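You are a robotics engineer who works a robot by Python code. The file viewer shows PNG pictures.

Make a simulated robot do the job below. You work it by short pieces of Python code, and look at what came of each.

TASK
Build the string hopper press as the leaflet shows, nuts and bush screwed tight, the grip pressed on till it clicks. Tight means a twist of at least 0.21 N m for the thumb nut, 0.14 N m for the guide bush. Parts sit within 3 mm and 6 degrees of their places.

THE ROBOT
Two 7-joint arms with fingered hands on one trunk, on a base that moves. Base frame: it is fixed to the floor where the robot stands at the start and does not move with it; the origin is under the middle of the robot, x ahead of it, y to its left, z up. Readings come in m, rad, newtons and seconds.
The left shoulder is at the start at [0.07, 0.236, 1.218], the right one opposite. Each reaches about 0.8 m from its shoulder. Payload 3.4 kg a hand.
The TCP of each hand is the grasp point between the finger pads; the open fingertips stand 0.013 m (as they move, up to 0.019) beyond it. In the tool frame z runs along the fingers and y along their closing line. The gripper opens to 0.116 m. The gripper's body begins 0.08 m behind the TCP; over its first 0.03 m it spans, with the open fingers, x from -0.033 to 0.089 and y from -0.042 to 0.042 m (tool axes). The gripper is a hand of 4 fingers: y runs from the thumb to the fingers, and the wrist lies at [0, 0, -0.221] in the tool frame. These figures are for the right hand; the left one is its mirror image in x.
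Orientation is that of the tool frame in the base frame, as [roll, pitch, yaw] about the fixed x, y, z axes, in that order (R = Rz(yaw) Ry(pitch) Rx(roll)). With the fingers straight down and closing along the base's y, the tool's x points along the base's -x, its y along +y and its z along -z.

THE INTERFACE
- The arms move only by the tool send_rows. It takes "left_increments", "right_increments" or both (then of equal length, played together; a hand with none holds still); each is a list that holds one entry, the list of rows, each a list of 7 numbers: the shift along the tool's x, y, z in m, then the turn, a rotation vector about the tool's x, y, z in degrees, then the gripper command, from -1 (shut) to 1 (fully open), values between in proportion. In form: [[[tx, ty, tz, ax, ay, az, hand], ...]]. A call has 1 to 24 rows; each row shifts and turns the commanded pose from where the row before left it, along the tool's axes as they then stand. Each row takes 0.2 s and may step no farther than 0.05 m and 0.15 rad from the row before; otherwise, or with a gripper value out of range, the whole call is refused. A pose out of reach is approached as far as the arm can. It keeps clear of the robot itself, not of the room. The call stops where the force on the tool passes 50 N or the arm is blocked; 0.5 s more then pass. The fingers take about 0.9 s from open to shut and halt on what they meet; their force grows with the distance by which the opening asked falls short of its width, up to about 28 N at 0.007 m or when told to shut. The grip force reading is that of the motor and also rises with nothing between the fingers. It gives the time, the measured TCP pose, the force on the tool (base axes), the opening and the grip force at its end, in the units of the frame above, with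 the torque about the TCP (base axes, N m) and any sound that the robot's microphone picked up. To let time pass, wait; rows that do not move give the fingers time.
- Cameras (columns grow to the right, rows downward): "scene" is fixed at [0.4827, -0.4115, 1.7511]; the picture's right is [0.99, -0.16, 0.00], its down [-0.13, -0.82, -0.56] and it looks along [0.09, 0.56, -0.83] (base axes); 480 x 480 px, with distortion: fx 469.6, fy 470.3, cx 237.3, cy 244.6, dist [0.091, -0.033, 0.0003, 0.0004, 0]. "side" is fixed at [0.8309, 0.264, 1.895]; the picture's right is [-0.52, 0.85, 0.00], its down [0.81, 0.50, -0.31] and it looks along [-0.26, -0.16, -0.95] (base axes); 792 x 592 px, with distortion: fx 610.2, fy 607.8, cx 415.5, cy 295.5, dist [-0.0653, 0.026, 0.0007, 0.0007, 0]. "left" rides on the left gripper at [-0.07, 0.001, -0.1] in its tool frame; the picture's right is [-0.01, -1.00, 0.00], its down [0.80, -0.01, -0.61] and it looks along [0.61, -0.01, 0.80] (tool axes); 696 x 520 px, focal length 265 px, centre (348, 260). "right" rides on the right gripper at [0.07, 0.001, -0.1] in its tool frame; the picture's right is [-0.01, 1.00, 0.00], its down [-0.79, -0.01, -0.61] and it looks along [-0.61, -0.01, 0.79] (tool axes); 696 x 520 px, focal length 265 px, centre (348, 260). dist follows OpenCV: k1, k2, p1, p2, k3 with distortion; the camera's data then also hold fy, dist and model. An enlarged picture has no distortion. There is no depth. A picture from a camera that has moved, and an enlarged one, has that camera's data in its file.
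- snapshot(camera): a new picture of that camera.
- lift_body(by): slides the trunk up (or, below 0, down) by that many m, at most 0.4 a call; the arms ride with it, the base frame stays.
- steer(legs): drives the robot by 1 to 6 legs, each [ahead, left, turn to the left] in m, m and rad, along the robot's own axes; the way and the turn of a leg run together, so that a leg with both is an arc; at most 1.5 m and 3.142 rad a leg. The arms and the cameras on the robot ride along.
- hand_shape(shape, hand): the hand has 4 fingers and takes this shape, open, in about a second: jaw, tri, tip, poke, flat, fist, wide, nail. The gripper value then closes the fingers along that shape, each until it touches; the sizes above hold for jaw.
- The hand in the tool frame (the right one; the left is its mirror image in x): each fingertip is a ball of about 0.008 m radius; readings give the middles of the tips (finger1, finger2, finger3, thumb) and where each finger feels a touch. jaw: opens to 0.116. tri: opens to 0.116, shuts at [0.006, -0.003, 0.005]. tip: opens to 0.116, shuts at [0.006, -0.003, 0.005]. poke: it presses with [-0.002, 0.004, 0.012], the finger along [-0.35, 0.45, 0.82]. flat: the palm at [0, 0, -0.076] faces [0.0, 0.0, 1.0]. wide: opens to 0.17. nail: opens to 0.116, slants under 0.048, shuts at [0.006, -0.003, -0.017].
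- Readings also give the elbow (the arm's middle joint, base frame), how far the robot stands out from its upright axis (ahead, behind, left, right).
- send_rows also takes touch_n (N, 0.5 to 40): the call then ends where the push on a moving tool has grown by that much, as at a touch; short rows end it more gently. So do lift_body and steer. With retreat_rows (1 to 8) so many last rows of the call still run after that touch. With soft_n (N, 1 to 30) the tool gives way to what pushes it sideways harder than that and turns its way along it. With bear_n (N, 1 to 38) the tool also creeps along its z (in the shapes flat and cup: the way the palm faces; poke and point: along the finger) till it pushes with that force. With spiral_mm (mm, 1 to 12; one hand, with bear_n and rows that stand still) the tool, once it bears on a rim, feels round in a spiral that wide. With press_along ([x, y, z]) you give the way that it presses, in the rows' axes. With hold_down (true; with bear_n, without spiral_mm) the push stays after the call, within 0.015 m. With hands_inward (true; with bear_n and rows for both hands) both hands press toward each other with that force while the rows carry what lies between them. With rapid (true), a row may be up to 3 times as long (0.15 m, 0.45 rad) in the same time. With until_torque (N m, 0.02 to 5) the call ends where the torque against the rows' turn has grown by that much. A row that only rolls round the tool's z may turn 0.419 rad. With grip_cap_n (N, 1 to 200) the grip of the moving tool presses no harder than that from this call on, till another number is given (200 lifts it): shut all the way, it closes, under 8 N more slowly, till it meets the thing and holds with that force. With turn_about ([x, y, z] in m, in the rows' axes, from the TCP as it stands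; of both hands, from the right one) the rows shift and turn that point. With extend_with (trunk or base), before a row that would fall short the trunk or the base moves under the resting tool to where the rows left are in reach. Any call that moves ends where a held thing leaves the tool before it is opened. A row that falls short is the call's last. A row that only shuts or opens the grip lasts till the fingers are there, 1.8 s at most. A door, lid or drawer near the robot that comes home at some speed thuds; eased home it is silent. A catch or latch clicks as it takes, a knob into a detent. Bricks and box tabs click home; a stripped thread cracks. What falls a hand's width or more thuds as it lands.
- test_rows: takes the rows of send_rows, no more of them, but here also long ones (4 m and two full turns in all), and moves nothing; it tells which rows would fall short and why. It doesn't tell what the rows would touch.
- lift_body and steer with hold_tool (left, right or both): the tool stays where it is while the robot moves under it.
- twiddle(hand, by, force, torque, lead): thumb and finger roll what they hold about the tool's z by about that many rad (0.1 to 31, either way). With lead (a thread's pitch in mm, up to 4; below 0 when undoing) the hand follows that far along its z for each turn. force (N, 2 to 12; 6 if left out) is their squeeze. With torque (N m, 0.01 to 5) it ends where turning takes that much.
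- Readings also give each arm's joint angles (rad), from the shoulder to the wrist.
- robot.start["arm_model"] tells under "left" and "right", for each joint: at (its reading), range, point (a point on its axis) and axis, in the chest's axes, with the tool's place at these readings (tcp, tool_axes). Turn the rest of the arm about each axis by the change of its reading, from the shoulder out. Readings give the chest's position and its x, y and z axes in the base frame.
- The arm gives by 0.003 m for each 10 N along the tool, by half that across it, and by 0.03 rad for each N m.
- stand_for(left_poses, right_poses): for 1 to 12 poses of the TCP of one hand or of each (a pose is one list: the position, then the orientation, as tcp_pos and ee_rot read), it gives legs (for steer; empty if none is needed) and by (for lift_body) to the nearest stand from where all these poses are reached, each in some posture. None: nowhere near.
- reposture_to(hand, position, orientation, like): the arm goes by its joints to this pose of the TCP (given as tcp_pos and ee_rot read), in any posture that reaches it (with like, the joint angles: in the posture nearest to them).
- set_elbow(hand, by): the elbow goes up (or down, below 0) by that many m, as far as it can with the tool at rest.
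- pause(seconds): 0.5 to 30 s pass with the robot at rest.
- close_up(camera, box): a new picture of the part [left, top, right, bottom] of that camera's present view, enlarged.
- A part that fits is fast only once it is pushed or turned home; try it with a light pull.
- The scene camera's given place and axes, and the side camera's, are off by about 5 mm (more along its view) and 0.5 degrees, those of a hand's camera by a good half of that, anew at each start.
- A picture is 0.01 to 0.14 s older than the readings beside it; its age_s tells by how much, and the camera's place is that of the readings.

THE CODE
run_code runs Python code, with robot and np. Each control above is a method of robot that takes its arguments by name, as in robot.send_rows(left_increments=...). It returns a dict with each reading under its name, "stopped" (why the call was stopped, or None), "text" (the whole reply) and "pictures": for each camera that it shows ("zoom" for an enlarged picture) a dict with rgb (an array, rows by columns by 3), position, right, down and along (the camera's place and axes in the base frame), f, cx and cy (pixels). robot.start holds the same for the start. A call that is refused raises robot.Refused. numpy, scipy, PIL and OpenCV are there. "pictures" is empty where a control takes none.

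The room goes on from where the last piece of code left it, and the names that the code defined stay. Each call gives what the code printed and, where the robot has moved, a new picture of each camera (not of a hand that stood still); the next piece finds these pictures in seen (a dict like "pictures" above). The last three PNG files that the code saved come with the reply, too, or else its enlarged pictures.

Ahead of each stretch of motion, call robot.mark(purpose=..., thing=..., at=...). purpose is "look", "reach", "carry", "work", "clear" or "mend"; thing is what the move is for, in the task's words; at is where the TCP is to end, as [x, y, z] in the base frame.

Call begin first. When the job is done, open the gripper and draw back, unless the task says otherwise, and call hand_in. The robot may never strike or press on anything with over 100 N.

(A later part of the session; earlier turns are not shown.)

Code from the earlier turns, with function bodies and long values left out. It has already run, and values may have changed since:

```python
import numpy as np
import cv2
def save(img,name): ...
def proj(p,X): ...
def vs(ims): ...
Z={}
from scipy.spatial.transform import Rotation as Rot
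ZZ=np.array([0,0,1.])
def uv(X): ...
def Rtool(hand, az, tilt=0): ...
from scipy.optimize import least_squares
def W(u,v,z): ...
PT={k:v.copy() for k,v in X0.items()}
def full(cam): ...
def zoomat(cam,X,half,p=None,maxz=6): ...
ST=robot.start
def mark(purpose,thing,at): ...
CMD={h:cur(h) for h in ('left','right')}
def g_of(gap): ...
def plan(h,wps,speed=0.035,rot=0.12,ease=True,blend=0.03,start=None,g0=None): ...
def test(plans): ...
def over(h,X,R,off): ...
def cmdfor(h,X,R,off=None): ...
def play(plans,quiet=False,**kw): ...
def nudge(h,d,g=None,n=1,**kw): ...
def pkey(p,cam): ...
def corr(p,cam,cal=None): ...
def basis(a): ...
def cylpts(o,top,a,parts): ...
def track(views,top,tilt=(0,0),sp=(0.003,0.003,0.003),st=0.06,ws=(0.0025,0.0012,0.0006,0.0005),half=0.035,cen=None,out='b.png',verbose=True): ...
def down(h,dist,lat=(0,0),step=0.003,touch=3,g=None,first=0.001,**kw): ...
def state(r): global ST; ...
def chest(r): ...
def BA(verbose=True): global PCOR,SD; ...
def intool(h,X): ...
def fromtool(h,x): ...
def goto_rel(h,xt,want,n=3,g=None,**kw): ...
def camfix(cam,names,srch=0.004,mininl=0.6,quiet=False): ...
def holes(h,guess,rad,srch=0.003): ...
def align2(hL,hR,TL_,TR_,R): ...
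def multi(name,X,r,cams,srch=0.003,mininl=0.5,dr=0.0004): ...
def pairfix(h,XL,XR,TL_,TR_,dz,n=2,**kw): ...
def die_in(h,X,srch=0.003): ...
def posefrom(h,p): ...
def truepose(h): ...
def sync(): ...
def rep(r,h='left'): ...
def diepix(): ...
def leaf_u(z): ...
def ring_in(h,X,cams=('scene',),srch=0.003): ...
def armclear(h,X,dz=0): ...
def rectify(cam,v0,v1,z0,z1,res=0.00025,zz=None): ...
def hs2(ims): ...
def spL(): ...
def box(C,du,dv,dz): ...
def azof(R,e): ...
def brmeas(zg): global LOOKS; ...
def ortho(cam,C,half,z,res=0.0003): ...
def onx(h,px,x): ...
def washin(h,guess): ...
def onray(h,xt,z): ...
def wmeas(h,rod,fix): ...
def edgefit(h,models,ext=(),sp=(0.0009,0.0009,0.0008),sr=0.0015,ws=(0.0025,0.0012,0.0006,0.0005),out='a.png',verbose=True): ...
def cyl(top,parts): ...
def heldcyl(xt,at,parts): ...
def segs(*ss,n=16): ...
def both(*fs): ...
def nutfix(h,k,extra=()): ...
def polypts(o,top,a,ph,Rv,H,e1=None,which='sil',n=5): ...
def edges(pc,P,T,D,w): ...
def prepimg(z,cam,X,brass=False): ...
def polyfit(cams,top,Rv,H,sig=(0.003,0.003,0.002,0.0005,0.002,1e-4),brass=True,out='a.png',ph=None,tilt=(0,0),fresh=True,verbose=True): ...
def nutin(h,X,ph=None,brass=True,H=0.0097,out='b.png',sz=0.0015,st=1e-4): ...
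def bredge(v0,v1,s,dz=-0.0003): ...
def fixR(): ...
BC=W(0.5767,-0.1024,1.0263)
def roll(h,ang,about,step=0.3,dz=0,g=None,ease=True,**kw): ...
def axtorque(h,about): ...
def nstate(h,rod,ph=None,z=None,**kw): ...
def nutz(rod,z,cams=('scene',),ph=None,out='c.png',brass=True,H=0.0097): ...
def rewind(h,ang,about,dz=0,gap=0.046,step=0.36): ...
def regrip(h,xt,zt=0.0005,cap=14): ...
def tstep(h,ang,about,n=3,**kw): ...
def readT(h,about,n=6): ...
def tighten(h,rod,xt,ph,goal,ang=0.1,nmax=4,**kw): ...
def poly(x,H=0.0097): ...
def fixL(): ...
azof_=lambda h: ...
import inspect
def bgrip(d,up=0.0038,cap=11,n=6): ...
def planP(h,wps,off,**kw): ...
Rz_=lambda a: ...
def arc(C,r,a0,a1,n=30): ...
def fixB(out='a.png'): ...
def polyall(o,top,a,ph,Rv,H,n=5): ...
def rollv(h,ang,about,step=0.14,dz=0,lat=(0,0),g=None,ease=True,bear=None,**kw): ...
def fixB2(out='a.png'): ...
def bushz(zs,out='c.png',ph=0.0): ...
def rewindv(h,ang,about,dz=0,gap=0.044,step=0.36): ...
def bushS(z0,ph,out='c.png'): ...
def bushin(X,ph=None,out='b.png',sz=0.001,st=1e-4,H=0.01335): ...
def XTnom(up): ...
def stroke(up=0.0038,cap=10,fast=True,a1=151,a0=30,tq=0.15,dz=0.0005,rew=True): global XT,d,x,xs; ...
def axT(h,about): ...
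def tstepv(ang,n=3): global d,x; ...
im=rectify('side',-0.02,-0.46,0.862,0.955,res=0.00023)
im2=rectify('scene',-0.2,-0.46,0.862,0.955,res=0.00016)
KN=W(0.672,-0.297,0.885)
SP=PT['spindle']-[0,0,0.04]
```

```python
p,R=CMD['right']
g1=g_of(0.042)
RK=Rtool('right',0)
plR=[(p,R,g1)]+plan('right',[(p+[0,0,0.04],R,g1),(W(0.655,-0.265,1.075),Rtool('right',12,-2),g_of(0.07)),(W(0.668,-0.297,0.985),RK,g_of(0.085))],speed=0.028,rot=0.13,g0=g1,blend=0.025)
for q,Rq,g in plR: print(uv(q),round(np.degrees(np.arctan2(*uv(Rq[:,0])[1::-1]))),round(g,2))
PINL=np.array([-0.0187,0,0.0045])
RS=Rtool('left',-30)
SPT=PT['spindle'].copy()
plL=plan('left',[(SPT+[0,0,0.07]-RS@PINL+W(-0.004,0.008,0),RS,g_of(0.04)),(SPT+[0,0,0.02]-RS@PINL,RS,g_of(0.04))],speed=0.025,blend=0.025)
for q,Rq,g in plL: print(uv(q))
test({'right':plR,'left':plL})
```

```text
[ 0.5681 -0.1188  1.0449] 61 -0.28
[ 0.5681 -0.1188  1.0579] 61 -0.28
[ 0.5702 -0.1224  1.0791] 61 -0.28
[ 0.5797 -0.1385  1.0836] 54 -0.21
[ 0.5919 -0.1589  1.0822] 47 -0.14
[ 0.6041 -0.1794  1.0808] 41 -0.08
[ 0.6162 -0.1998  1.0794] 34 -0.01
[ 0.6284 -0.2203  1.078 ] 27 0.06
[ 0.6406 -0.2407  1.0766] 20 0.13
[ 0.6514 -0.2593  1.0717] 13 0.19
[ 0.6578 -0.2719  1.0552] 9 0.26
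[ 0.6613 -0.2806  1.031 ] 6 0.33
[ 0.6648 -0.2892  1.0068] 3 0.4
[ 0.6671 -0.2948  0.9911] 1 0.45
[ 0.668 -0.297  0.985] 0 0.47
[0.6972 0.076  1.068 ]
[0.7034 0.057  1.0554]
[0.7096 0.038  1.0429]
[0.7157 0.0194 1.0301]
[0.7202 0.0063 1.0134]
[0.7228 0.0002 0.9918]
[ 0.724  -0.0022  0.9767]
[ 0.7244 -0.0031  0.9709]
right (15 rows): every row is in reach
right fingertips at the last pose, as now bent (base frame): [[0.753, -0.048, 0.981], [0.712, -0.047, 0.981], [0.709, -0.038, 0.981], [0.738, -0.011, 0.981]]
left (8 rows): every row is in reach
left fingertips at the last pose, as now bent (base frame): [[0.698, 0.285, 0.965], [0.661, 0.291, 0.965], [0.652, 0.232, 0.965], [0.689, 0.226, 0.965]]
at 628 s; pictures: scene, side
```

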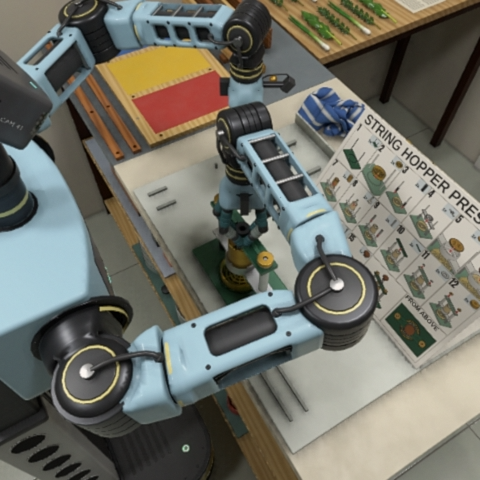

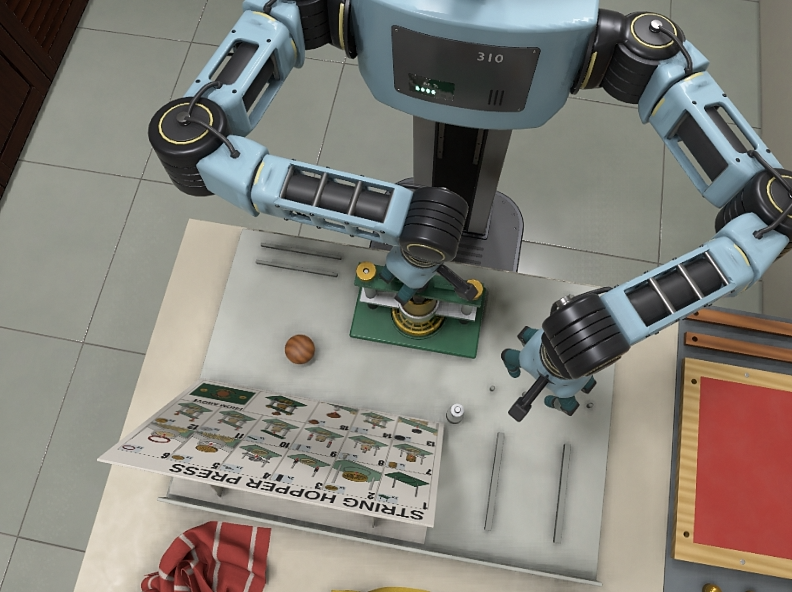

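```python
mark('clear','guide bush',plR[-1][0])
r=play({'right':plR})
mark('reach','spindle',plL[-1][0]-[0,0,0.035])
r=play({'left':plL})
full('left');full('scene');full('side');full('right')
save(hs2([zoomat('left',SPT-[0,0,0.015],0.025)['rgb'],zoomat('scene',SPT-[0,0,0.03],0.04)['rgb']]),'a.png')
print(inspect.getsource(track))
```

```text
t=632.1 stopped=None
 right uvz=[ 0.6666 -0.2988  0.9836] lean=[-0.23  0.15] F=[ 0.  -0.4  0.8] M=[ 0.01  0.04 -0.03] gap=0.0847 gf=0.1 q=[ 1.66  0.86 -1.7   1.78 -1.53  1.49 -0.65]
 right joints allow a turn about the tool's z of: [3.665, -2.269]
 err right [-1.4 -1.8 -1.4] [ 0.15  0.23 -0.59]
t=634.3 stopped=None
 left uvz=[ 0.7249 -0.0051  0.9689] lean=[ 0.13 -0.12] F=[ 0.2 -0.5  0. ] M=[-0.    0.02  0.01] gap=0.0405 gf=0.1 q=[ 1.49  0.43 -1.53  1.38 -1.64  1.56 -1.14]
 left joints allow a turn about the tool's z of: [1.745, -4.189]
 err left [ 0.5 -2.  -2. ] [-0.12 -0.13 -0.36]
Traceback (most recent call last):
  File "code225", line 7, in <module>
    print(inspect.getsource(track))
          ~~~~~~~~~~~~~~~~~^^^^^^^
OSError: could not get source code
at 634 s; pictures: scene, right, left, side, a.png
```

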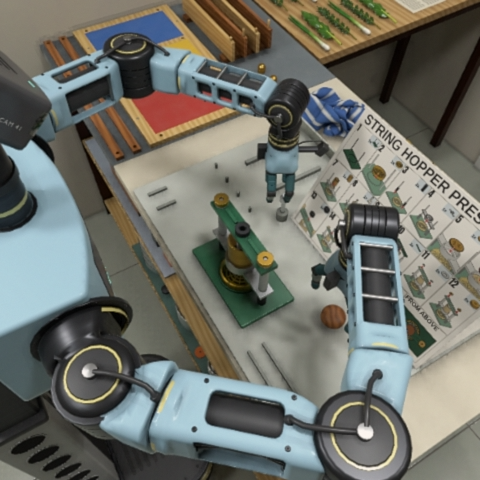

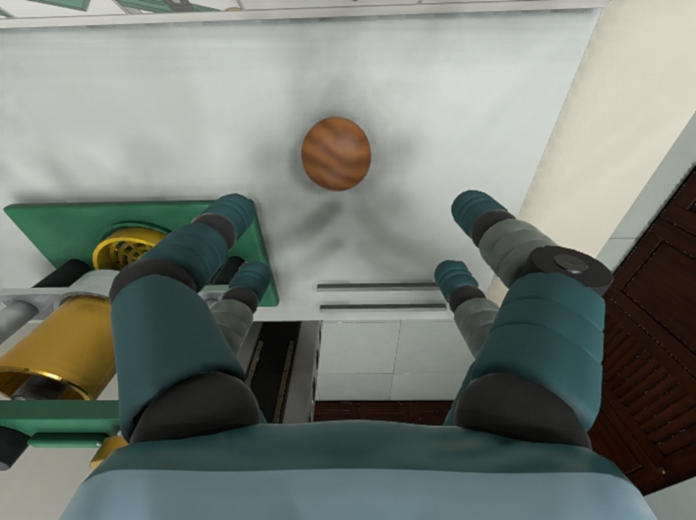

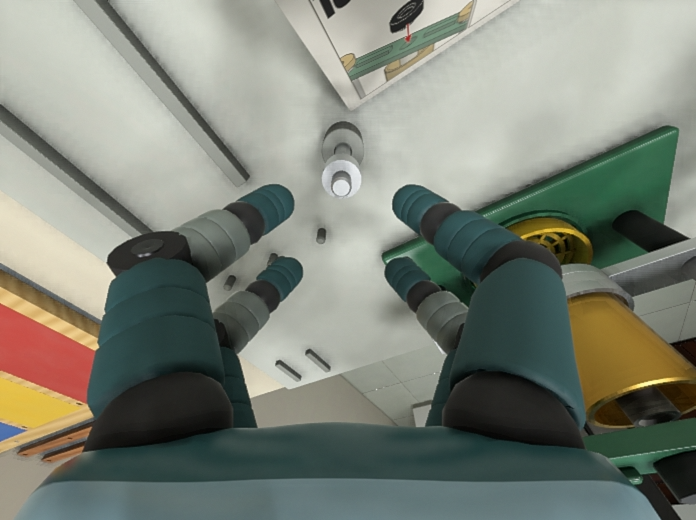

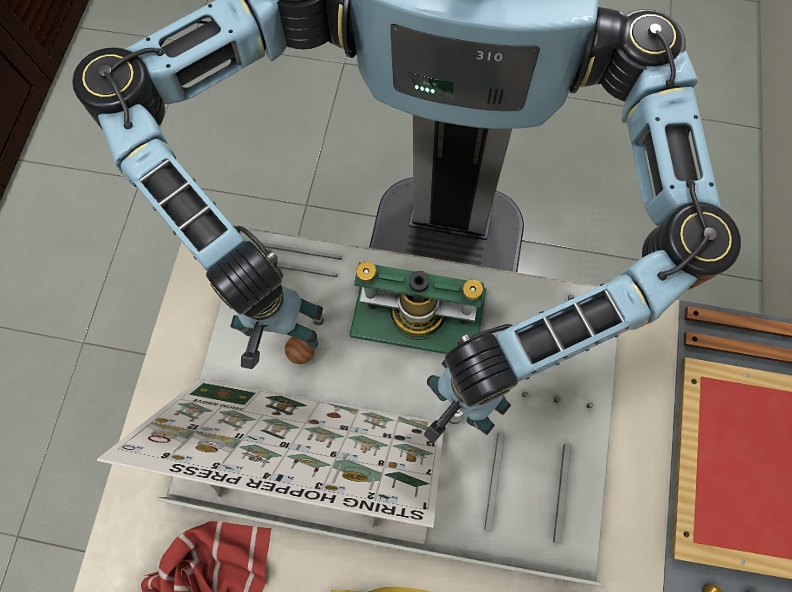

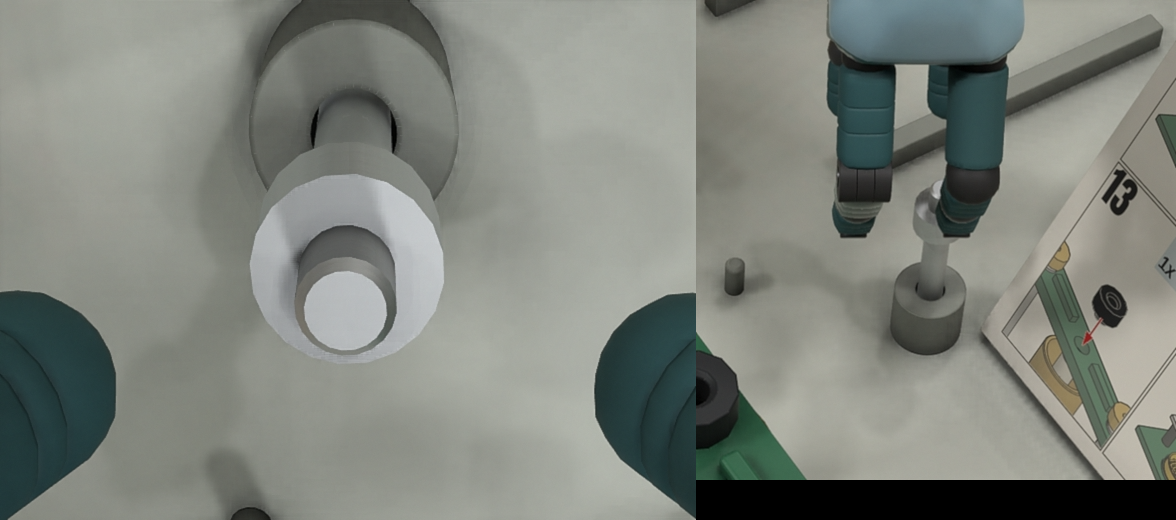

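```python
def revfit(cams,top,partsfn,s0,ssig,sig=(0.003,0.003,0.003),st=0.03,tilt=(0,0),half=0.025,cdep=0.015,out='a.png',ws=(0.003,0.0015,0.001,0.0006,0.0005),brass=False,verbose=True,fresh=True,pics=None):
    D={}
    for c in cams:
        if pics and c in pics: z=pics[c];cc=c.split('_')[-1]
        else:
            if fresh: full(c)
            z=zoomat(c,np.array(top)-[0,0,cdep],half);cc=c
        D[c]=(z,corr(z,cc),prepimg(z,cc,top,brass))
    x0=np.r_[top,tilt,s0];x=x0.copy();S=np.r_[sig,st,st,ssig]
    ax=lambda x:np.r_[x[3],x[4],1]/np.linalg.norm([x[3],x[4],1])
    mod=lambda c,x:cylpts(D[c][1]['position'],x[:3],ax(x),partsfn(c,x[5:]))
    for w in ws:
        M={c:edges(D[c][1],*mod(c,x),D[c][2],w) for c in cams}
        def f(x):
            r=[(((proj(D[c][1],mod(c,x)[0])-M[c][0])*M[c][1]).sum(1)*D[c][2][2]/max(0.00015,0.6*D[c][2][2]))[M[c][2]] for c in cams]
            return np.r_[np.concatenate(r),(x-x0)/S*2]
        s=least_squares(f,x,x_scale=[1e-3]*3+[.02,.02]+[1e-3]*len(s0),loss='cauchy',f_scale=max(1.0,w/0.0008));x=s.x
    inl=(np.abs(s.fun[:-len(x)])<1.2).sum()/sum(len(M[c][2]) for c in cams);ims=[]
    for c in cams:
        im=(255*(D[c][0]['rgb']/255.)**0.8).astype(np.uint8)
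        for q in proj(D[c][1],mod(c,x)[0]): cv2.circle(im,(int(round(q[0])),int(round(q[1]))),1,(255,0,255),-1)
        ims.append(im)
    if out: save(vs([hs2(ims[i:i+2]) for i in range(0,len(ims),2)]),out)
    if verbose: print('rev top',uv(x[:3]),'tilt',np.round(np.degrees(uv(ax(x))[:2]),2),'shape',np.round(x[5:]*1000,2),'inl %.2f'%inl)
    return x,ax(x)
def spparts(c,s):
    r0,rp,dc,Rc,db,rs=s
    if c=='left': return [('c',r0,0,'all'),('c',rp,dc,'near'),('c',Rc,dc,(-150,150)),('c',Rc,db,(-50,50)),('s',rs,0.045,0.058,(1,-1))]
    return [('s',rs,0.032,0.055,(1,-1)),('c',Rc,db,(-70,10)),('s',Rc,dc+0.002,db-0.001,(-1,))]
S0=[0.004,0.005,0.010,0.0105,0.022,0.005]
xs_,axs=revfit(['left','scene'],SPT,spparts,S0,[0.0003,0.0002,0.002,0.0007,0.002,0.0003],cdep=0.03,half=0.03)
print(intool('left',xs_[:3]))
```

```text
rev top [ 0.7408 -0.0125  0.9455] tilt [-0.06 -0.1 ] shape [ 3.98  4.95 10.    9.96 20.2   4.99] inl 0.85
[-0.0179  0.0016  0.025 ]
at 634 s; pictures: a.png
```

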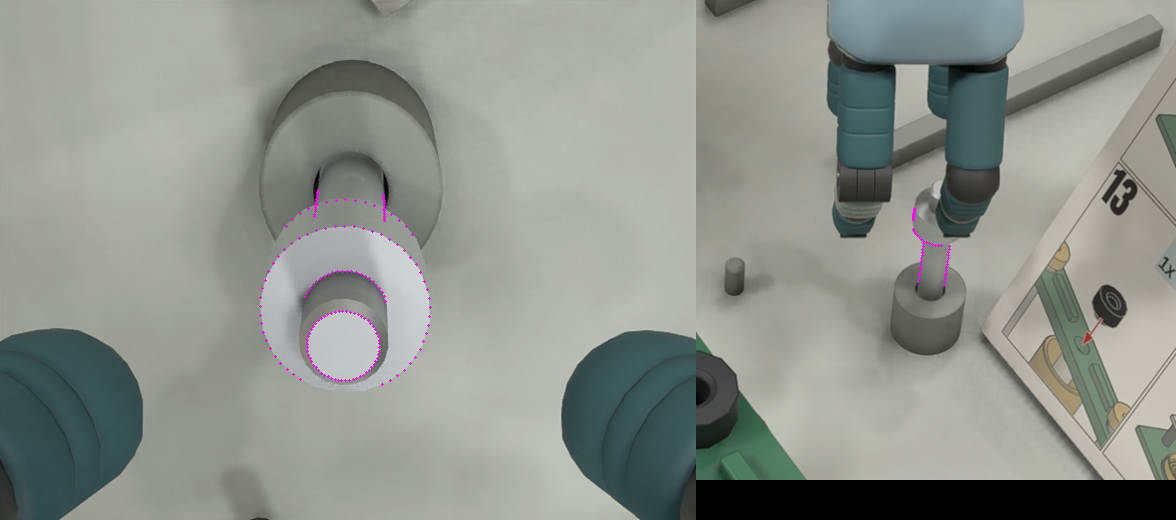

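```python
SS=np.array([0.004,0.005,0.010,0.010,0.020,0.005]);SSIG=[0.00005,0.00005,0.0001,0.00003,0.0001,0.00005]
xt=intool('left',xs_[:3]);want=np.array([-0.0187,0.0,-0.0095])
r=goto_rel('left',xt,want,n=4,g=g_of(0.034))
xs_,axs=revfit(['left'],xs_[:3],spparts,SS,SSIG,st=0.002,cdep=0.015,half=0.022)
xt=intool('left',xs_[:3]);print(np.round(xt*1000,2),ST['left_fingertips'])
```

```text
t=635.6 stopped=None
 left uvz=[ 0.725  -0.0038  0.9356] lean=[ 0.13 -0.12] F=[ 0.2 -0.2 -0.1] M=[ 0.02 -0.02 -0.01] gap=0.0343 gf=0.0 q=[ 1.44  0.42 -1.56  1.36 -1.68  1.5  -1.15]
 left joints allow a turn about the tool's z of: [1.745, -4.189]
 err left [ 0.4 -0.6 -0.4] [-0.01 -0.15  0.03]
rev top [ 0.74   -0.0127  0.9455] tilt [-0.05 -0.09] shape [ 4.    5.   10.01 10.   21.09  5.  ] inl 0.98
[-18.86  -0.04  -8.76] [[-0.0195, 0.0233, 0.0041], [0.0188, 0.0235, 0.0049], [0.0186, -0.0241, 0.0061], [-0.0193, -0.0254, 0.0047]]
at 636 s; pictures: scene, left, side, a.png
```

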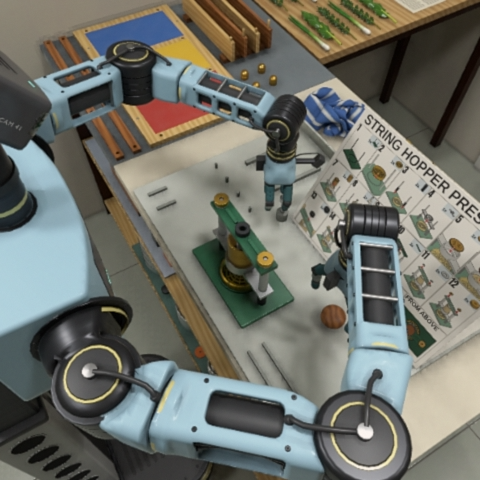

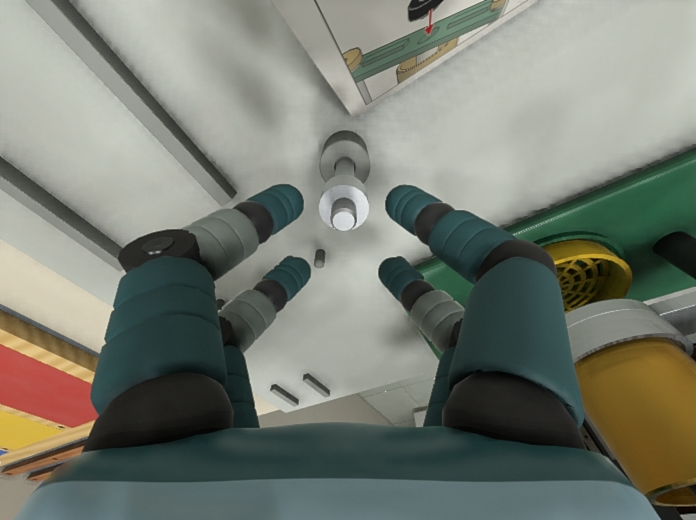

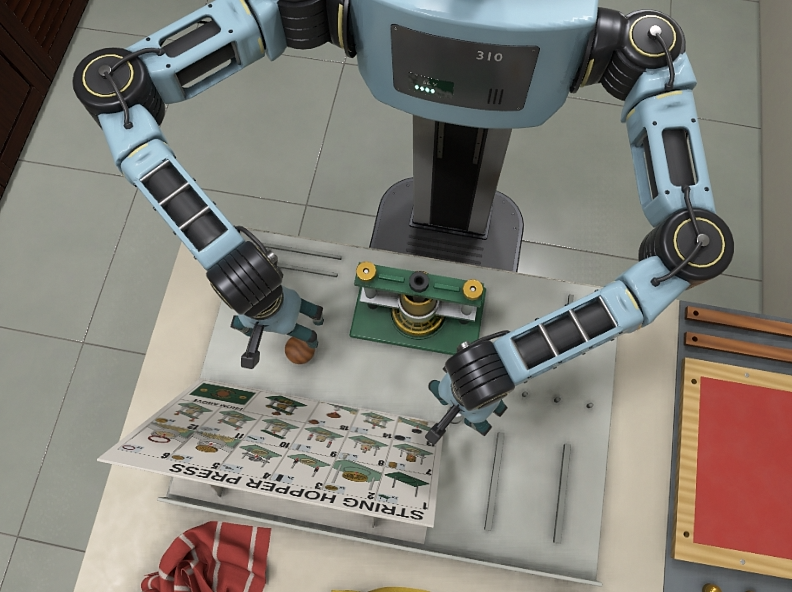

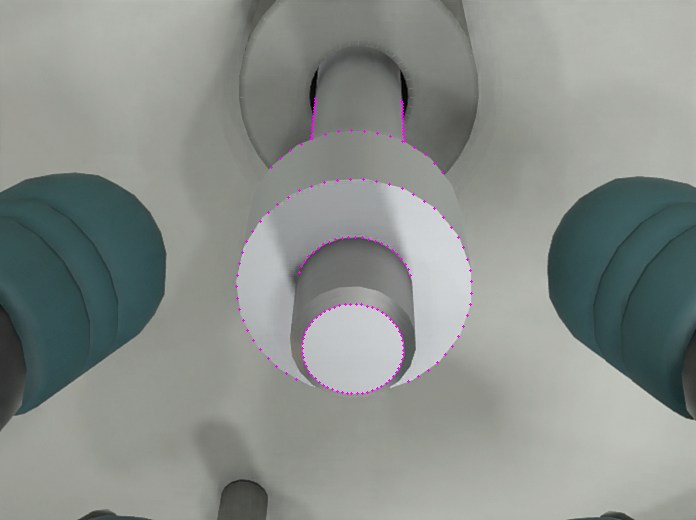

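```python
SS[4]=0.0218;SSIG[4]=0.0003
p,R=CMD['left'];p=p+R@np.array([-0.0001,0,0.002])
r=play({'left':[(p,R,g_of(0.029))]+[(p,R,-1)]*7},grip_cap_n=14)
def spheld(c,s):
    r0,rp,dc,Rc,db,rs=s
    if c=='left': return [('c',r0,0,'all'),('c',rp,dc,'near'),('c',Rc,dc,(-55,55)),('c',Rc,db,(-45,45)),('s',rs,0.048,0.060,(1,-1))]
    return [('s',rs,0.036,0.058,(1,-1))]
xs_,axs=revfit(['left'],xs_[:3],spheld,SS,SSIG,st=0.03,cdep=0.015,half=0.022)
xt=intool('left',xs_[:3]);print(np.round(xt*1000,2))
```

```text
t=637.9 stopped=None
 left uvz=[ 0.7245 -0.0021  0.9336] lean=[ 0.13 -0.12] F=[-0.5 -0.2 -0.3] M=[ 0.01 -0.   -0.01] gap=0.0097 gf=14.5 q=[ 1.44  0.43 -1.56  1.36 -1.68  1.5  -1.15]
 left_mean force: [0.09, -0.33, 0.1]
 left_touch: [[-0.0182, 0.0116, 0.004], -, -, [-0.0188, -0.0074, 0.0034]]
 right_mean force: [0.13, -0.16, -0.03]
 left joints allow a turn about the tool's z of: [1.745, -4.189]
 err left [ 0.7  1.2 -1.1] [ 0.02 -0.1  -0.13]
rev top [ 0.7427 -0.0105  0.9462] tilt [1.2  2.31] shape [ 4.01  5.   10.   10.   21.1   5.  ] inl 0.99
[-19.33   2.55 -11.11]
at 638 s; pictures: scene, left, side, a.png
```

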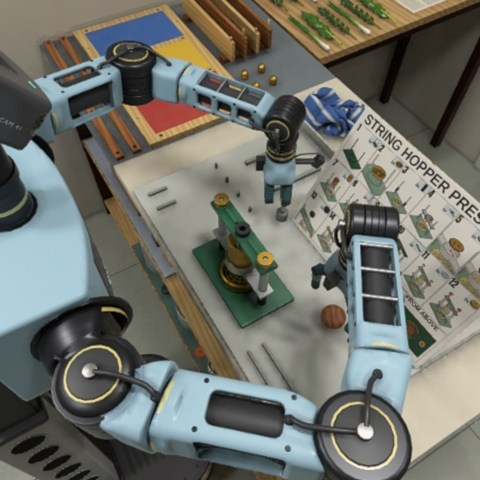

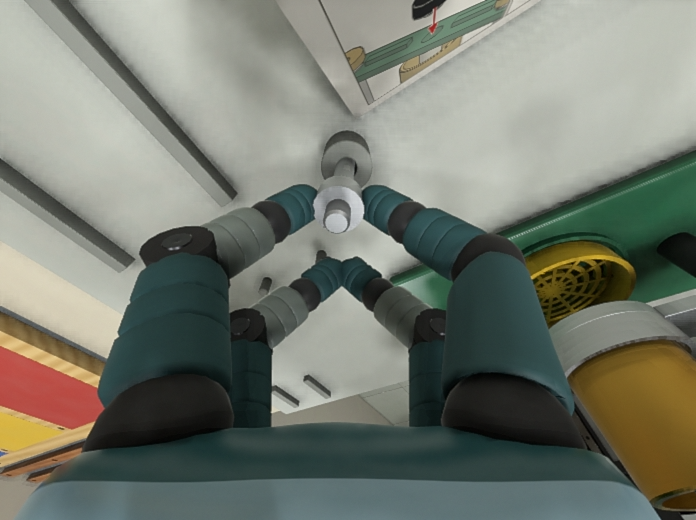

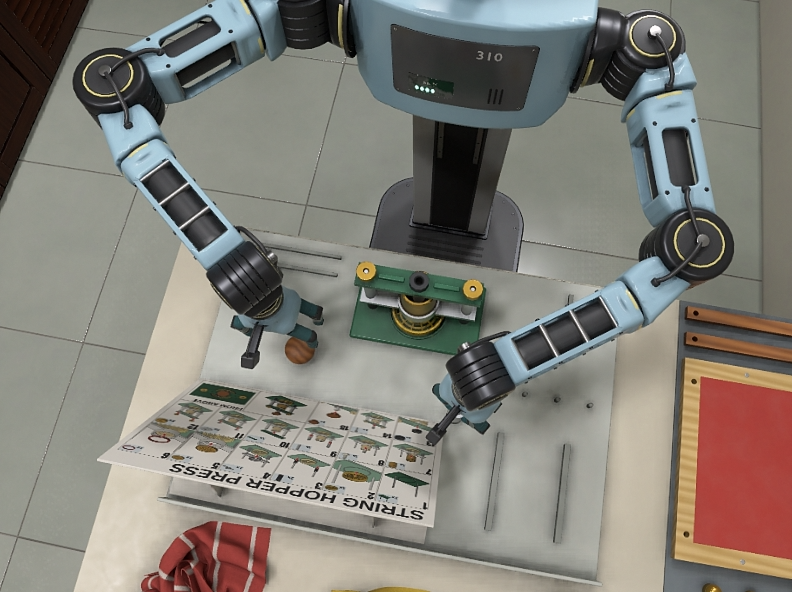

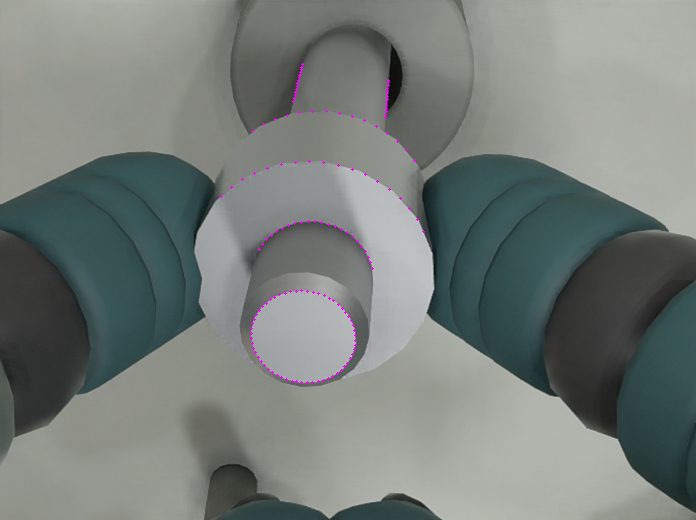

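```python
XS=intool('left',xs_[:3]);AS=truepose('left')[1].T@axs
def alignR(R,a_tool):
    a=R@a_tool;v=np.cross(a,ZZ);return Rot.from_rotvec(v/np.linalg.norm(v)*np.arcsin(min(1,np.linalg.norm(v)))).as_matrix()@R
p,R=CMD['left'];T0=p+R@XS
RS2=alignR(RS,AS)
BB=np.r_[BC[:2]+W(0.0002,-0.0003,0)[:2],1.0394]
pl=planP('left',[(T0+axs*0.012,R),(T0+axs*0.045,R),(W(0.70,-0.035,1.10),RS2),(W(0.63,-0.073,1.146),RS2),(BB+[0,0,0.0835+0.014],RS2)],XS,speed=0.024,blend=0.03)
for q,Rq,g in pl: print(uv(q+Rq@(XS-AS*0.0835)))
test({'left':pl})
mark('carry','spindle',pl[-1][0]-[0,0,0.06])
r=play({'left':pl})
full('left');full('scene');full('right');full('side')
X=fromtool('left',XS-AS*0.06)
save(hs2([zoomat('left',X,0.03)['rgb'],zoomat('scene',X,0.045)['rgb']]),'a.png')
```

```text
[ 0.7412 -0.0133  0.8747]
[ 0.7414 -0.0126  0.8984]
[ 0.7368 -0.0148  0.9208]
[ 0.7286 -0.0193  0.9423]
[ 0.7203 -0.0239  0.9639]
[ 0.712  -0.0284  0.9854]
[ 0.7024 -0.0336  1.0056]
[ 0.689  -0.0409  1.0221]
[ 0.6719 -0.0503  1.035 ]
[ 0.6538 -0.0601  1.0469]
[ 0.6352 -0.0702  1.056 ]
[ 0.6157 -0.081   1.0591]
[ 0.5954 -0.0924  1.0566]
[ 0.582  -0.0998  1.0543]
[ 0.5769 -0.1027  1.0534]
left (15 rows): every row is in reach
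left fingertips at the last pose, as now bent (base frame): [[0.578, 0.128, 1.12], [0.538, 0.123, 1.12], [0.537, 0.113, 1.119], [0.573, 0.099, 1.119]]
t=641.4 stopped=None
 left uvz=[ 0.5596 -0.0963  1.1245] lean=[1.23 2.37] F=[-0.3 -0.7 -0.9] M=[-0.   -0.03 -0.01] gap=0.0097 gf=14.2 q=[ 1.87  0.29 -1.45  1.8  -1.26  1.74 -0.54]
 left_touch: [[-0.0184, 0.0106, 0.0036], -, -, [-0.0187, -0.008, 0.0037]]
 left joints allow a turn about the tool's z of: [2.443, -4.363]
 err left [ 0.5 -1.5 -1.2] [ 0.25 -0.06  0.16]
at 641 s; pictures: scene, left, side, a.png
```

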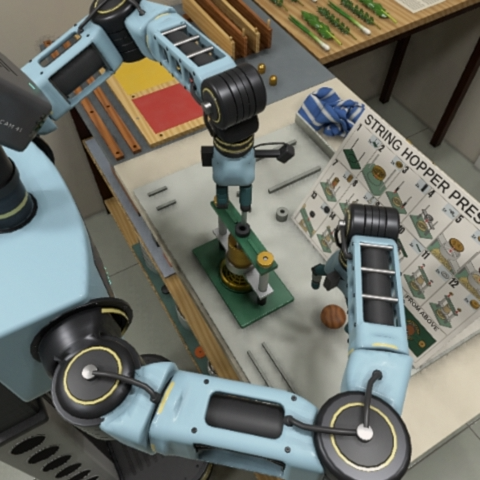

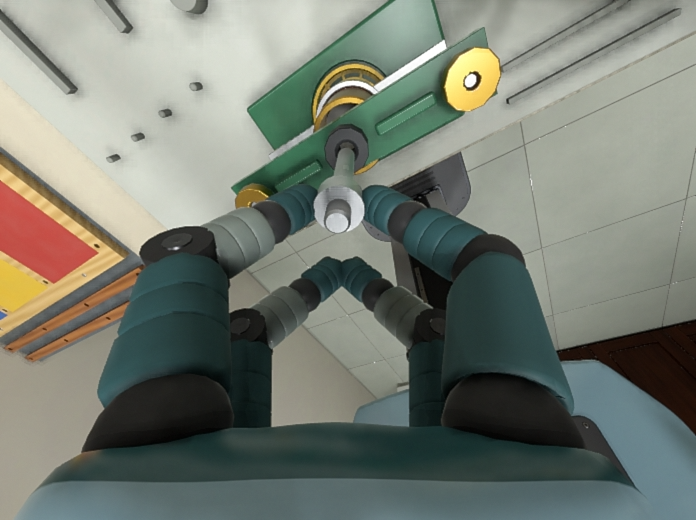

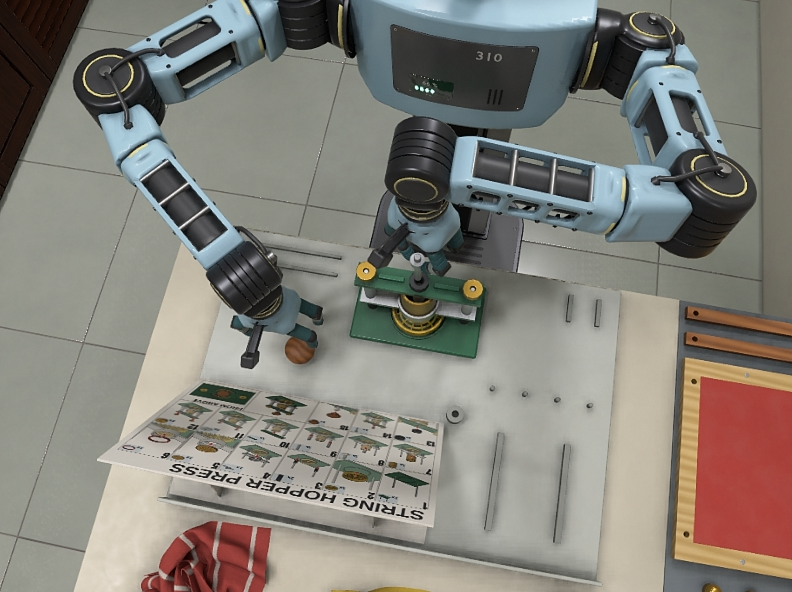

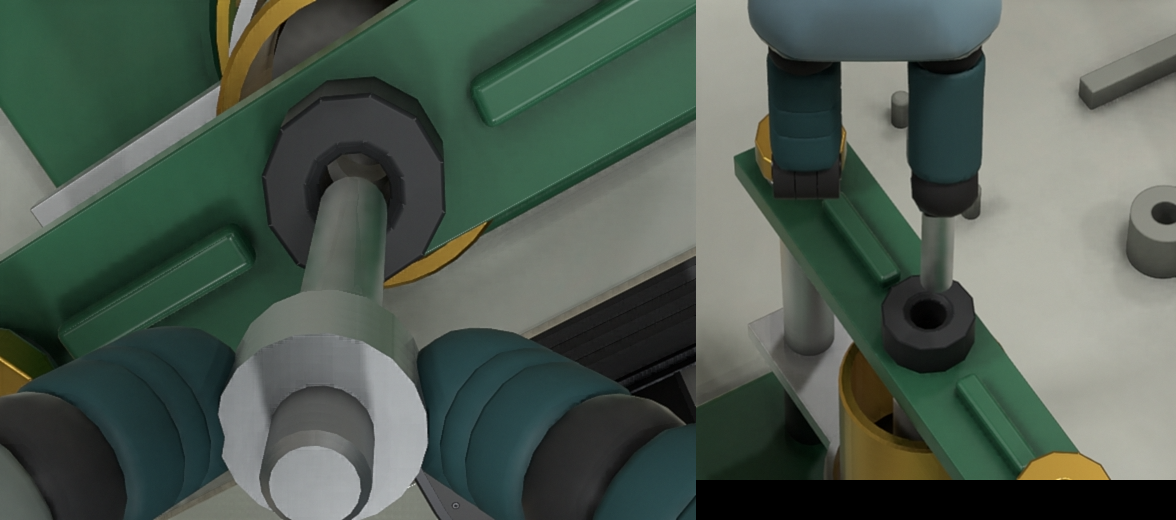

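```python
xB=polyfit(['scene','side'],BB,0.0149,0.0131,sig=(0.002,0.002,0.0005,0.00003,0.0002,1e-4),brass=False,ph=np.radians(20.8),out='c.png')
nR=polyfit(['scene'],np.r_[PT['rodR'][:2],1.0429],0.015,0.0102,sig=(0.003,0.003,0.0002,0.00003,0.0002,1e-4),out=None)
def fixLB(out='b.png'): edgefit('left',[(xB[:3],0.02,poly(xB,0.0131)),(nR[:3],0.022,poly(nR))],out=out)
fixLB()
def spfree(c,s):
    r0,rp,dc,Rc,db,rs,L=s
    if c=='left': return [('c',r0,0,'all'),('c',rp,dc,'near'),('c',Rc,dc,(-55,55)),('c',Rc,db,(-45,45)),('s',rs,0.048,0.08,(1,-1)),('c',rs,L,(-50,50))]
    if c=='side': return [('c',r0,0,'all'),('c',Rc,db,(-60,60)),('s',rs,0.045,0.08,(1,-1))]
    return [('s',rs,0.048,0.08,(1,-1)),('c',rs-0.0005,L,(-50,50))]
SS[4]=0.0212
xs_,axs=revfit(['left','scene','side'],fromtool('left',XS),spfree,np.r_[SS,0.083],SSIG+[0.002],st=0.03,cdep=0.035,half=0.032)
bot=xs_[:3]-axs*0.0835
print('bottom',uv(bot),'to bush',np.round(uv(xB[:3]-bot)*1000,2),'in tool',np.round(intool('left',xs_[:3])*1000,2),np.round(truepose('left')[1].T@axs,3),np.round(AS,3))
```

```text
poly top [ 0.5769 -0.1033  1.0397] Rv 14.96 H 13.11 ph 20.1 tilt [-0. -0.] inl 0.78
poly top [ 0.5768 -0.1833  1.0429] Rv 15.01 H 10.33 ph 11.9 tilt [ 0. -0.] inl 0.95
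edgefit left shift [0.15 0.04 0.51] rot [-0.  -0.   3.5] inl 0.85
rev top [ 0.5784 -0.1059  1.1381] tilt [-0.04 -0.7 ] shape [ 3.98  4.99  9.85  9.99 20.98  4.98 82.27] inl 0.90
bottom [ 0.5784 -0.1049  1.0546] to bush [ -1.49   1.64 -14.94] in tool [-19.88   2.33 -11.83] [-0.005  0.034 -0.999] [ 0.001  0.042 -0.999]
at 641 s; pictures: c.png, b.png, a.png
```

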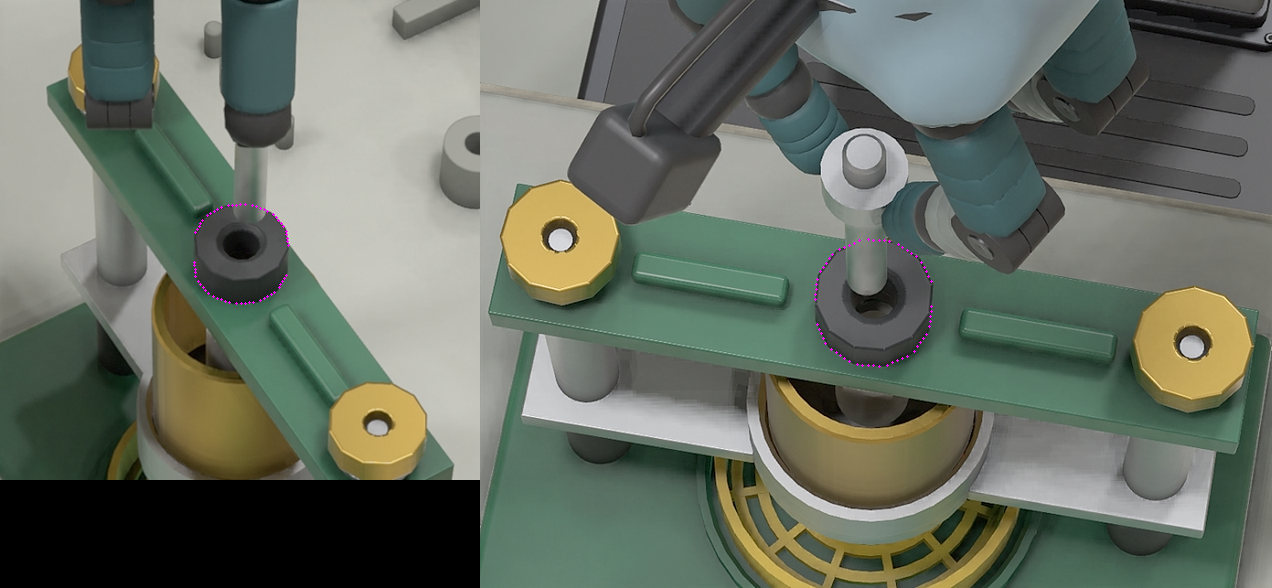

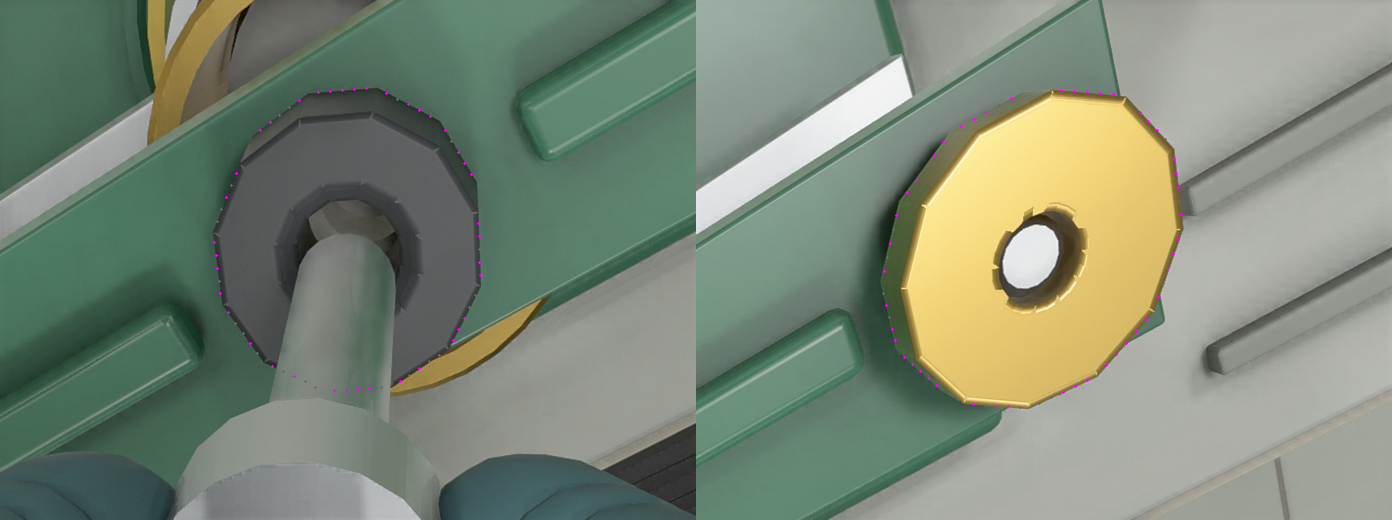

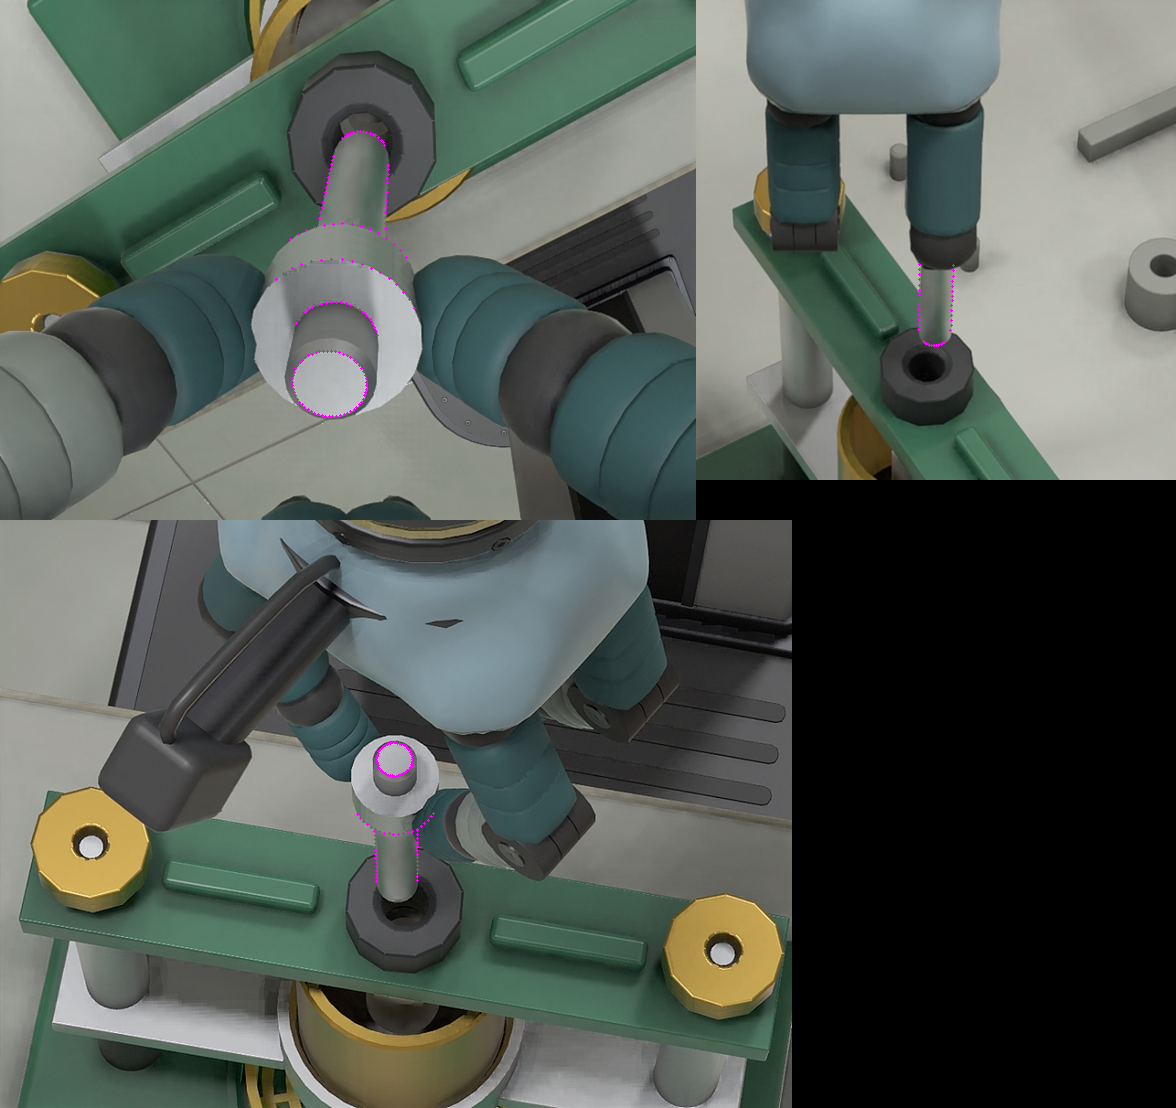

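```python
XS=intool('left',xs_[:3]);AS=truepose('left')[1].T@axs
p,R=CMD['left'];XBt=XS-AS*0.0835
R2=alignR(R,AS);b0=p+R@XBt;lat=(xB[:3]-bot)*[1,1,0]*0.9
pl=[(b0+lat-[0,0,dz]-R2@XBt,R2,-1) for dz in (0.003,0.008,0.012,0.016,0.020,0.025,0.030)]
r=play({'left':pl},touch_n=3)
fixLB()
def spin2(c,s):
    r0,rp,dc,Rc,db,rs=s
    if c=='left': return [('c',r0,0,'all'),('c',rp,dc,'near'),('c',Rc,dc,(-55,55)),('c',Rc,db,(-45,45)),('s',rs,0.048,0.06,(1,-1))]
    if c=='side': return [('c',r0,0,'all'),('s',rs,0.045,0.06,(1,-1))]
    return [('s',rs,0.048,0.06,(1,-1))]
xs_,axs=revfit(['left','scene','side'],fromtool('left',XS),spin2,SS,SSIG,st=0.03,cdep=0.035,half=0.032)
bot=xs_[:3]-axs*0.0835;print('bottom',uv(bot),'to bush',np.round(uv(xB[:3]-bot)*1000,2))
```

```text
t=643.4 stopped=None
 left uvz=[ 0.5575 -0.092   1.0947] lean=[0.95 1.87] F=[-0.4 -0.9 -1. ] M=[-0.01  0.04 -0.02] gap=0.0103 gf=13.7 q=[ 1.82  0.32 -1.49  1.86 -1.31  1.69 -0.53]
 left_touch: [[-0.0174, 0.0109, 0.0034], -, -, [-0.0184, -0.0087, 0.0035]]
 left joints allow a turn about the tool's z of: [2.443, -4.363]
 err left [-1.4  3.1 -0.9] [ 0.35  0.29 -0.18]
edgefit left shift [0.26 1.09 0.27] rot [-0.2 -0.1  4.8] inl 0.82
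rev top [ 0.5771 -0.1016  1.1093] tilt [-0.04  0.6 ] shape [ 3.98  4.99  9.97  9.99 20.93  5.  ] inl 0.93
bottom [ 0.5772 -0.1025  1.0258] to bush [-0.21 -0.81 13.85]
at 643 s; pictures: scene, left, side, b.png, a.png
```

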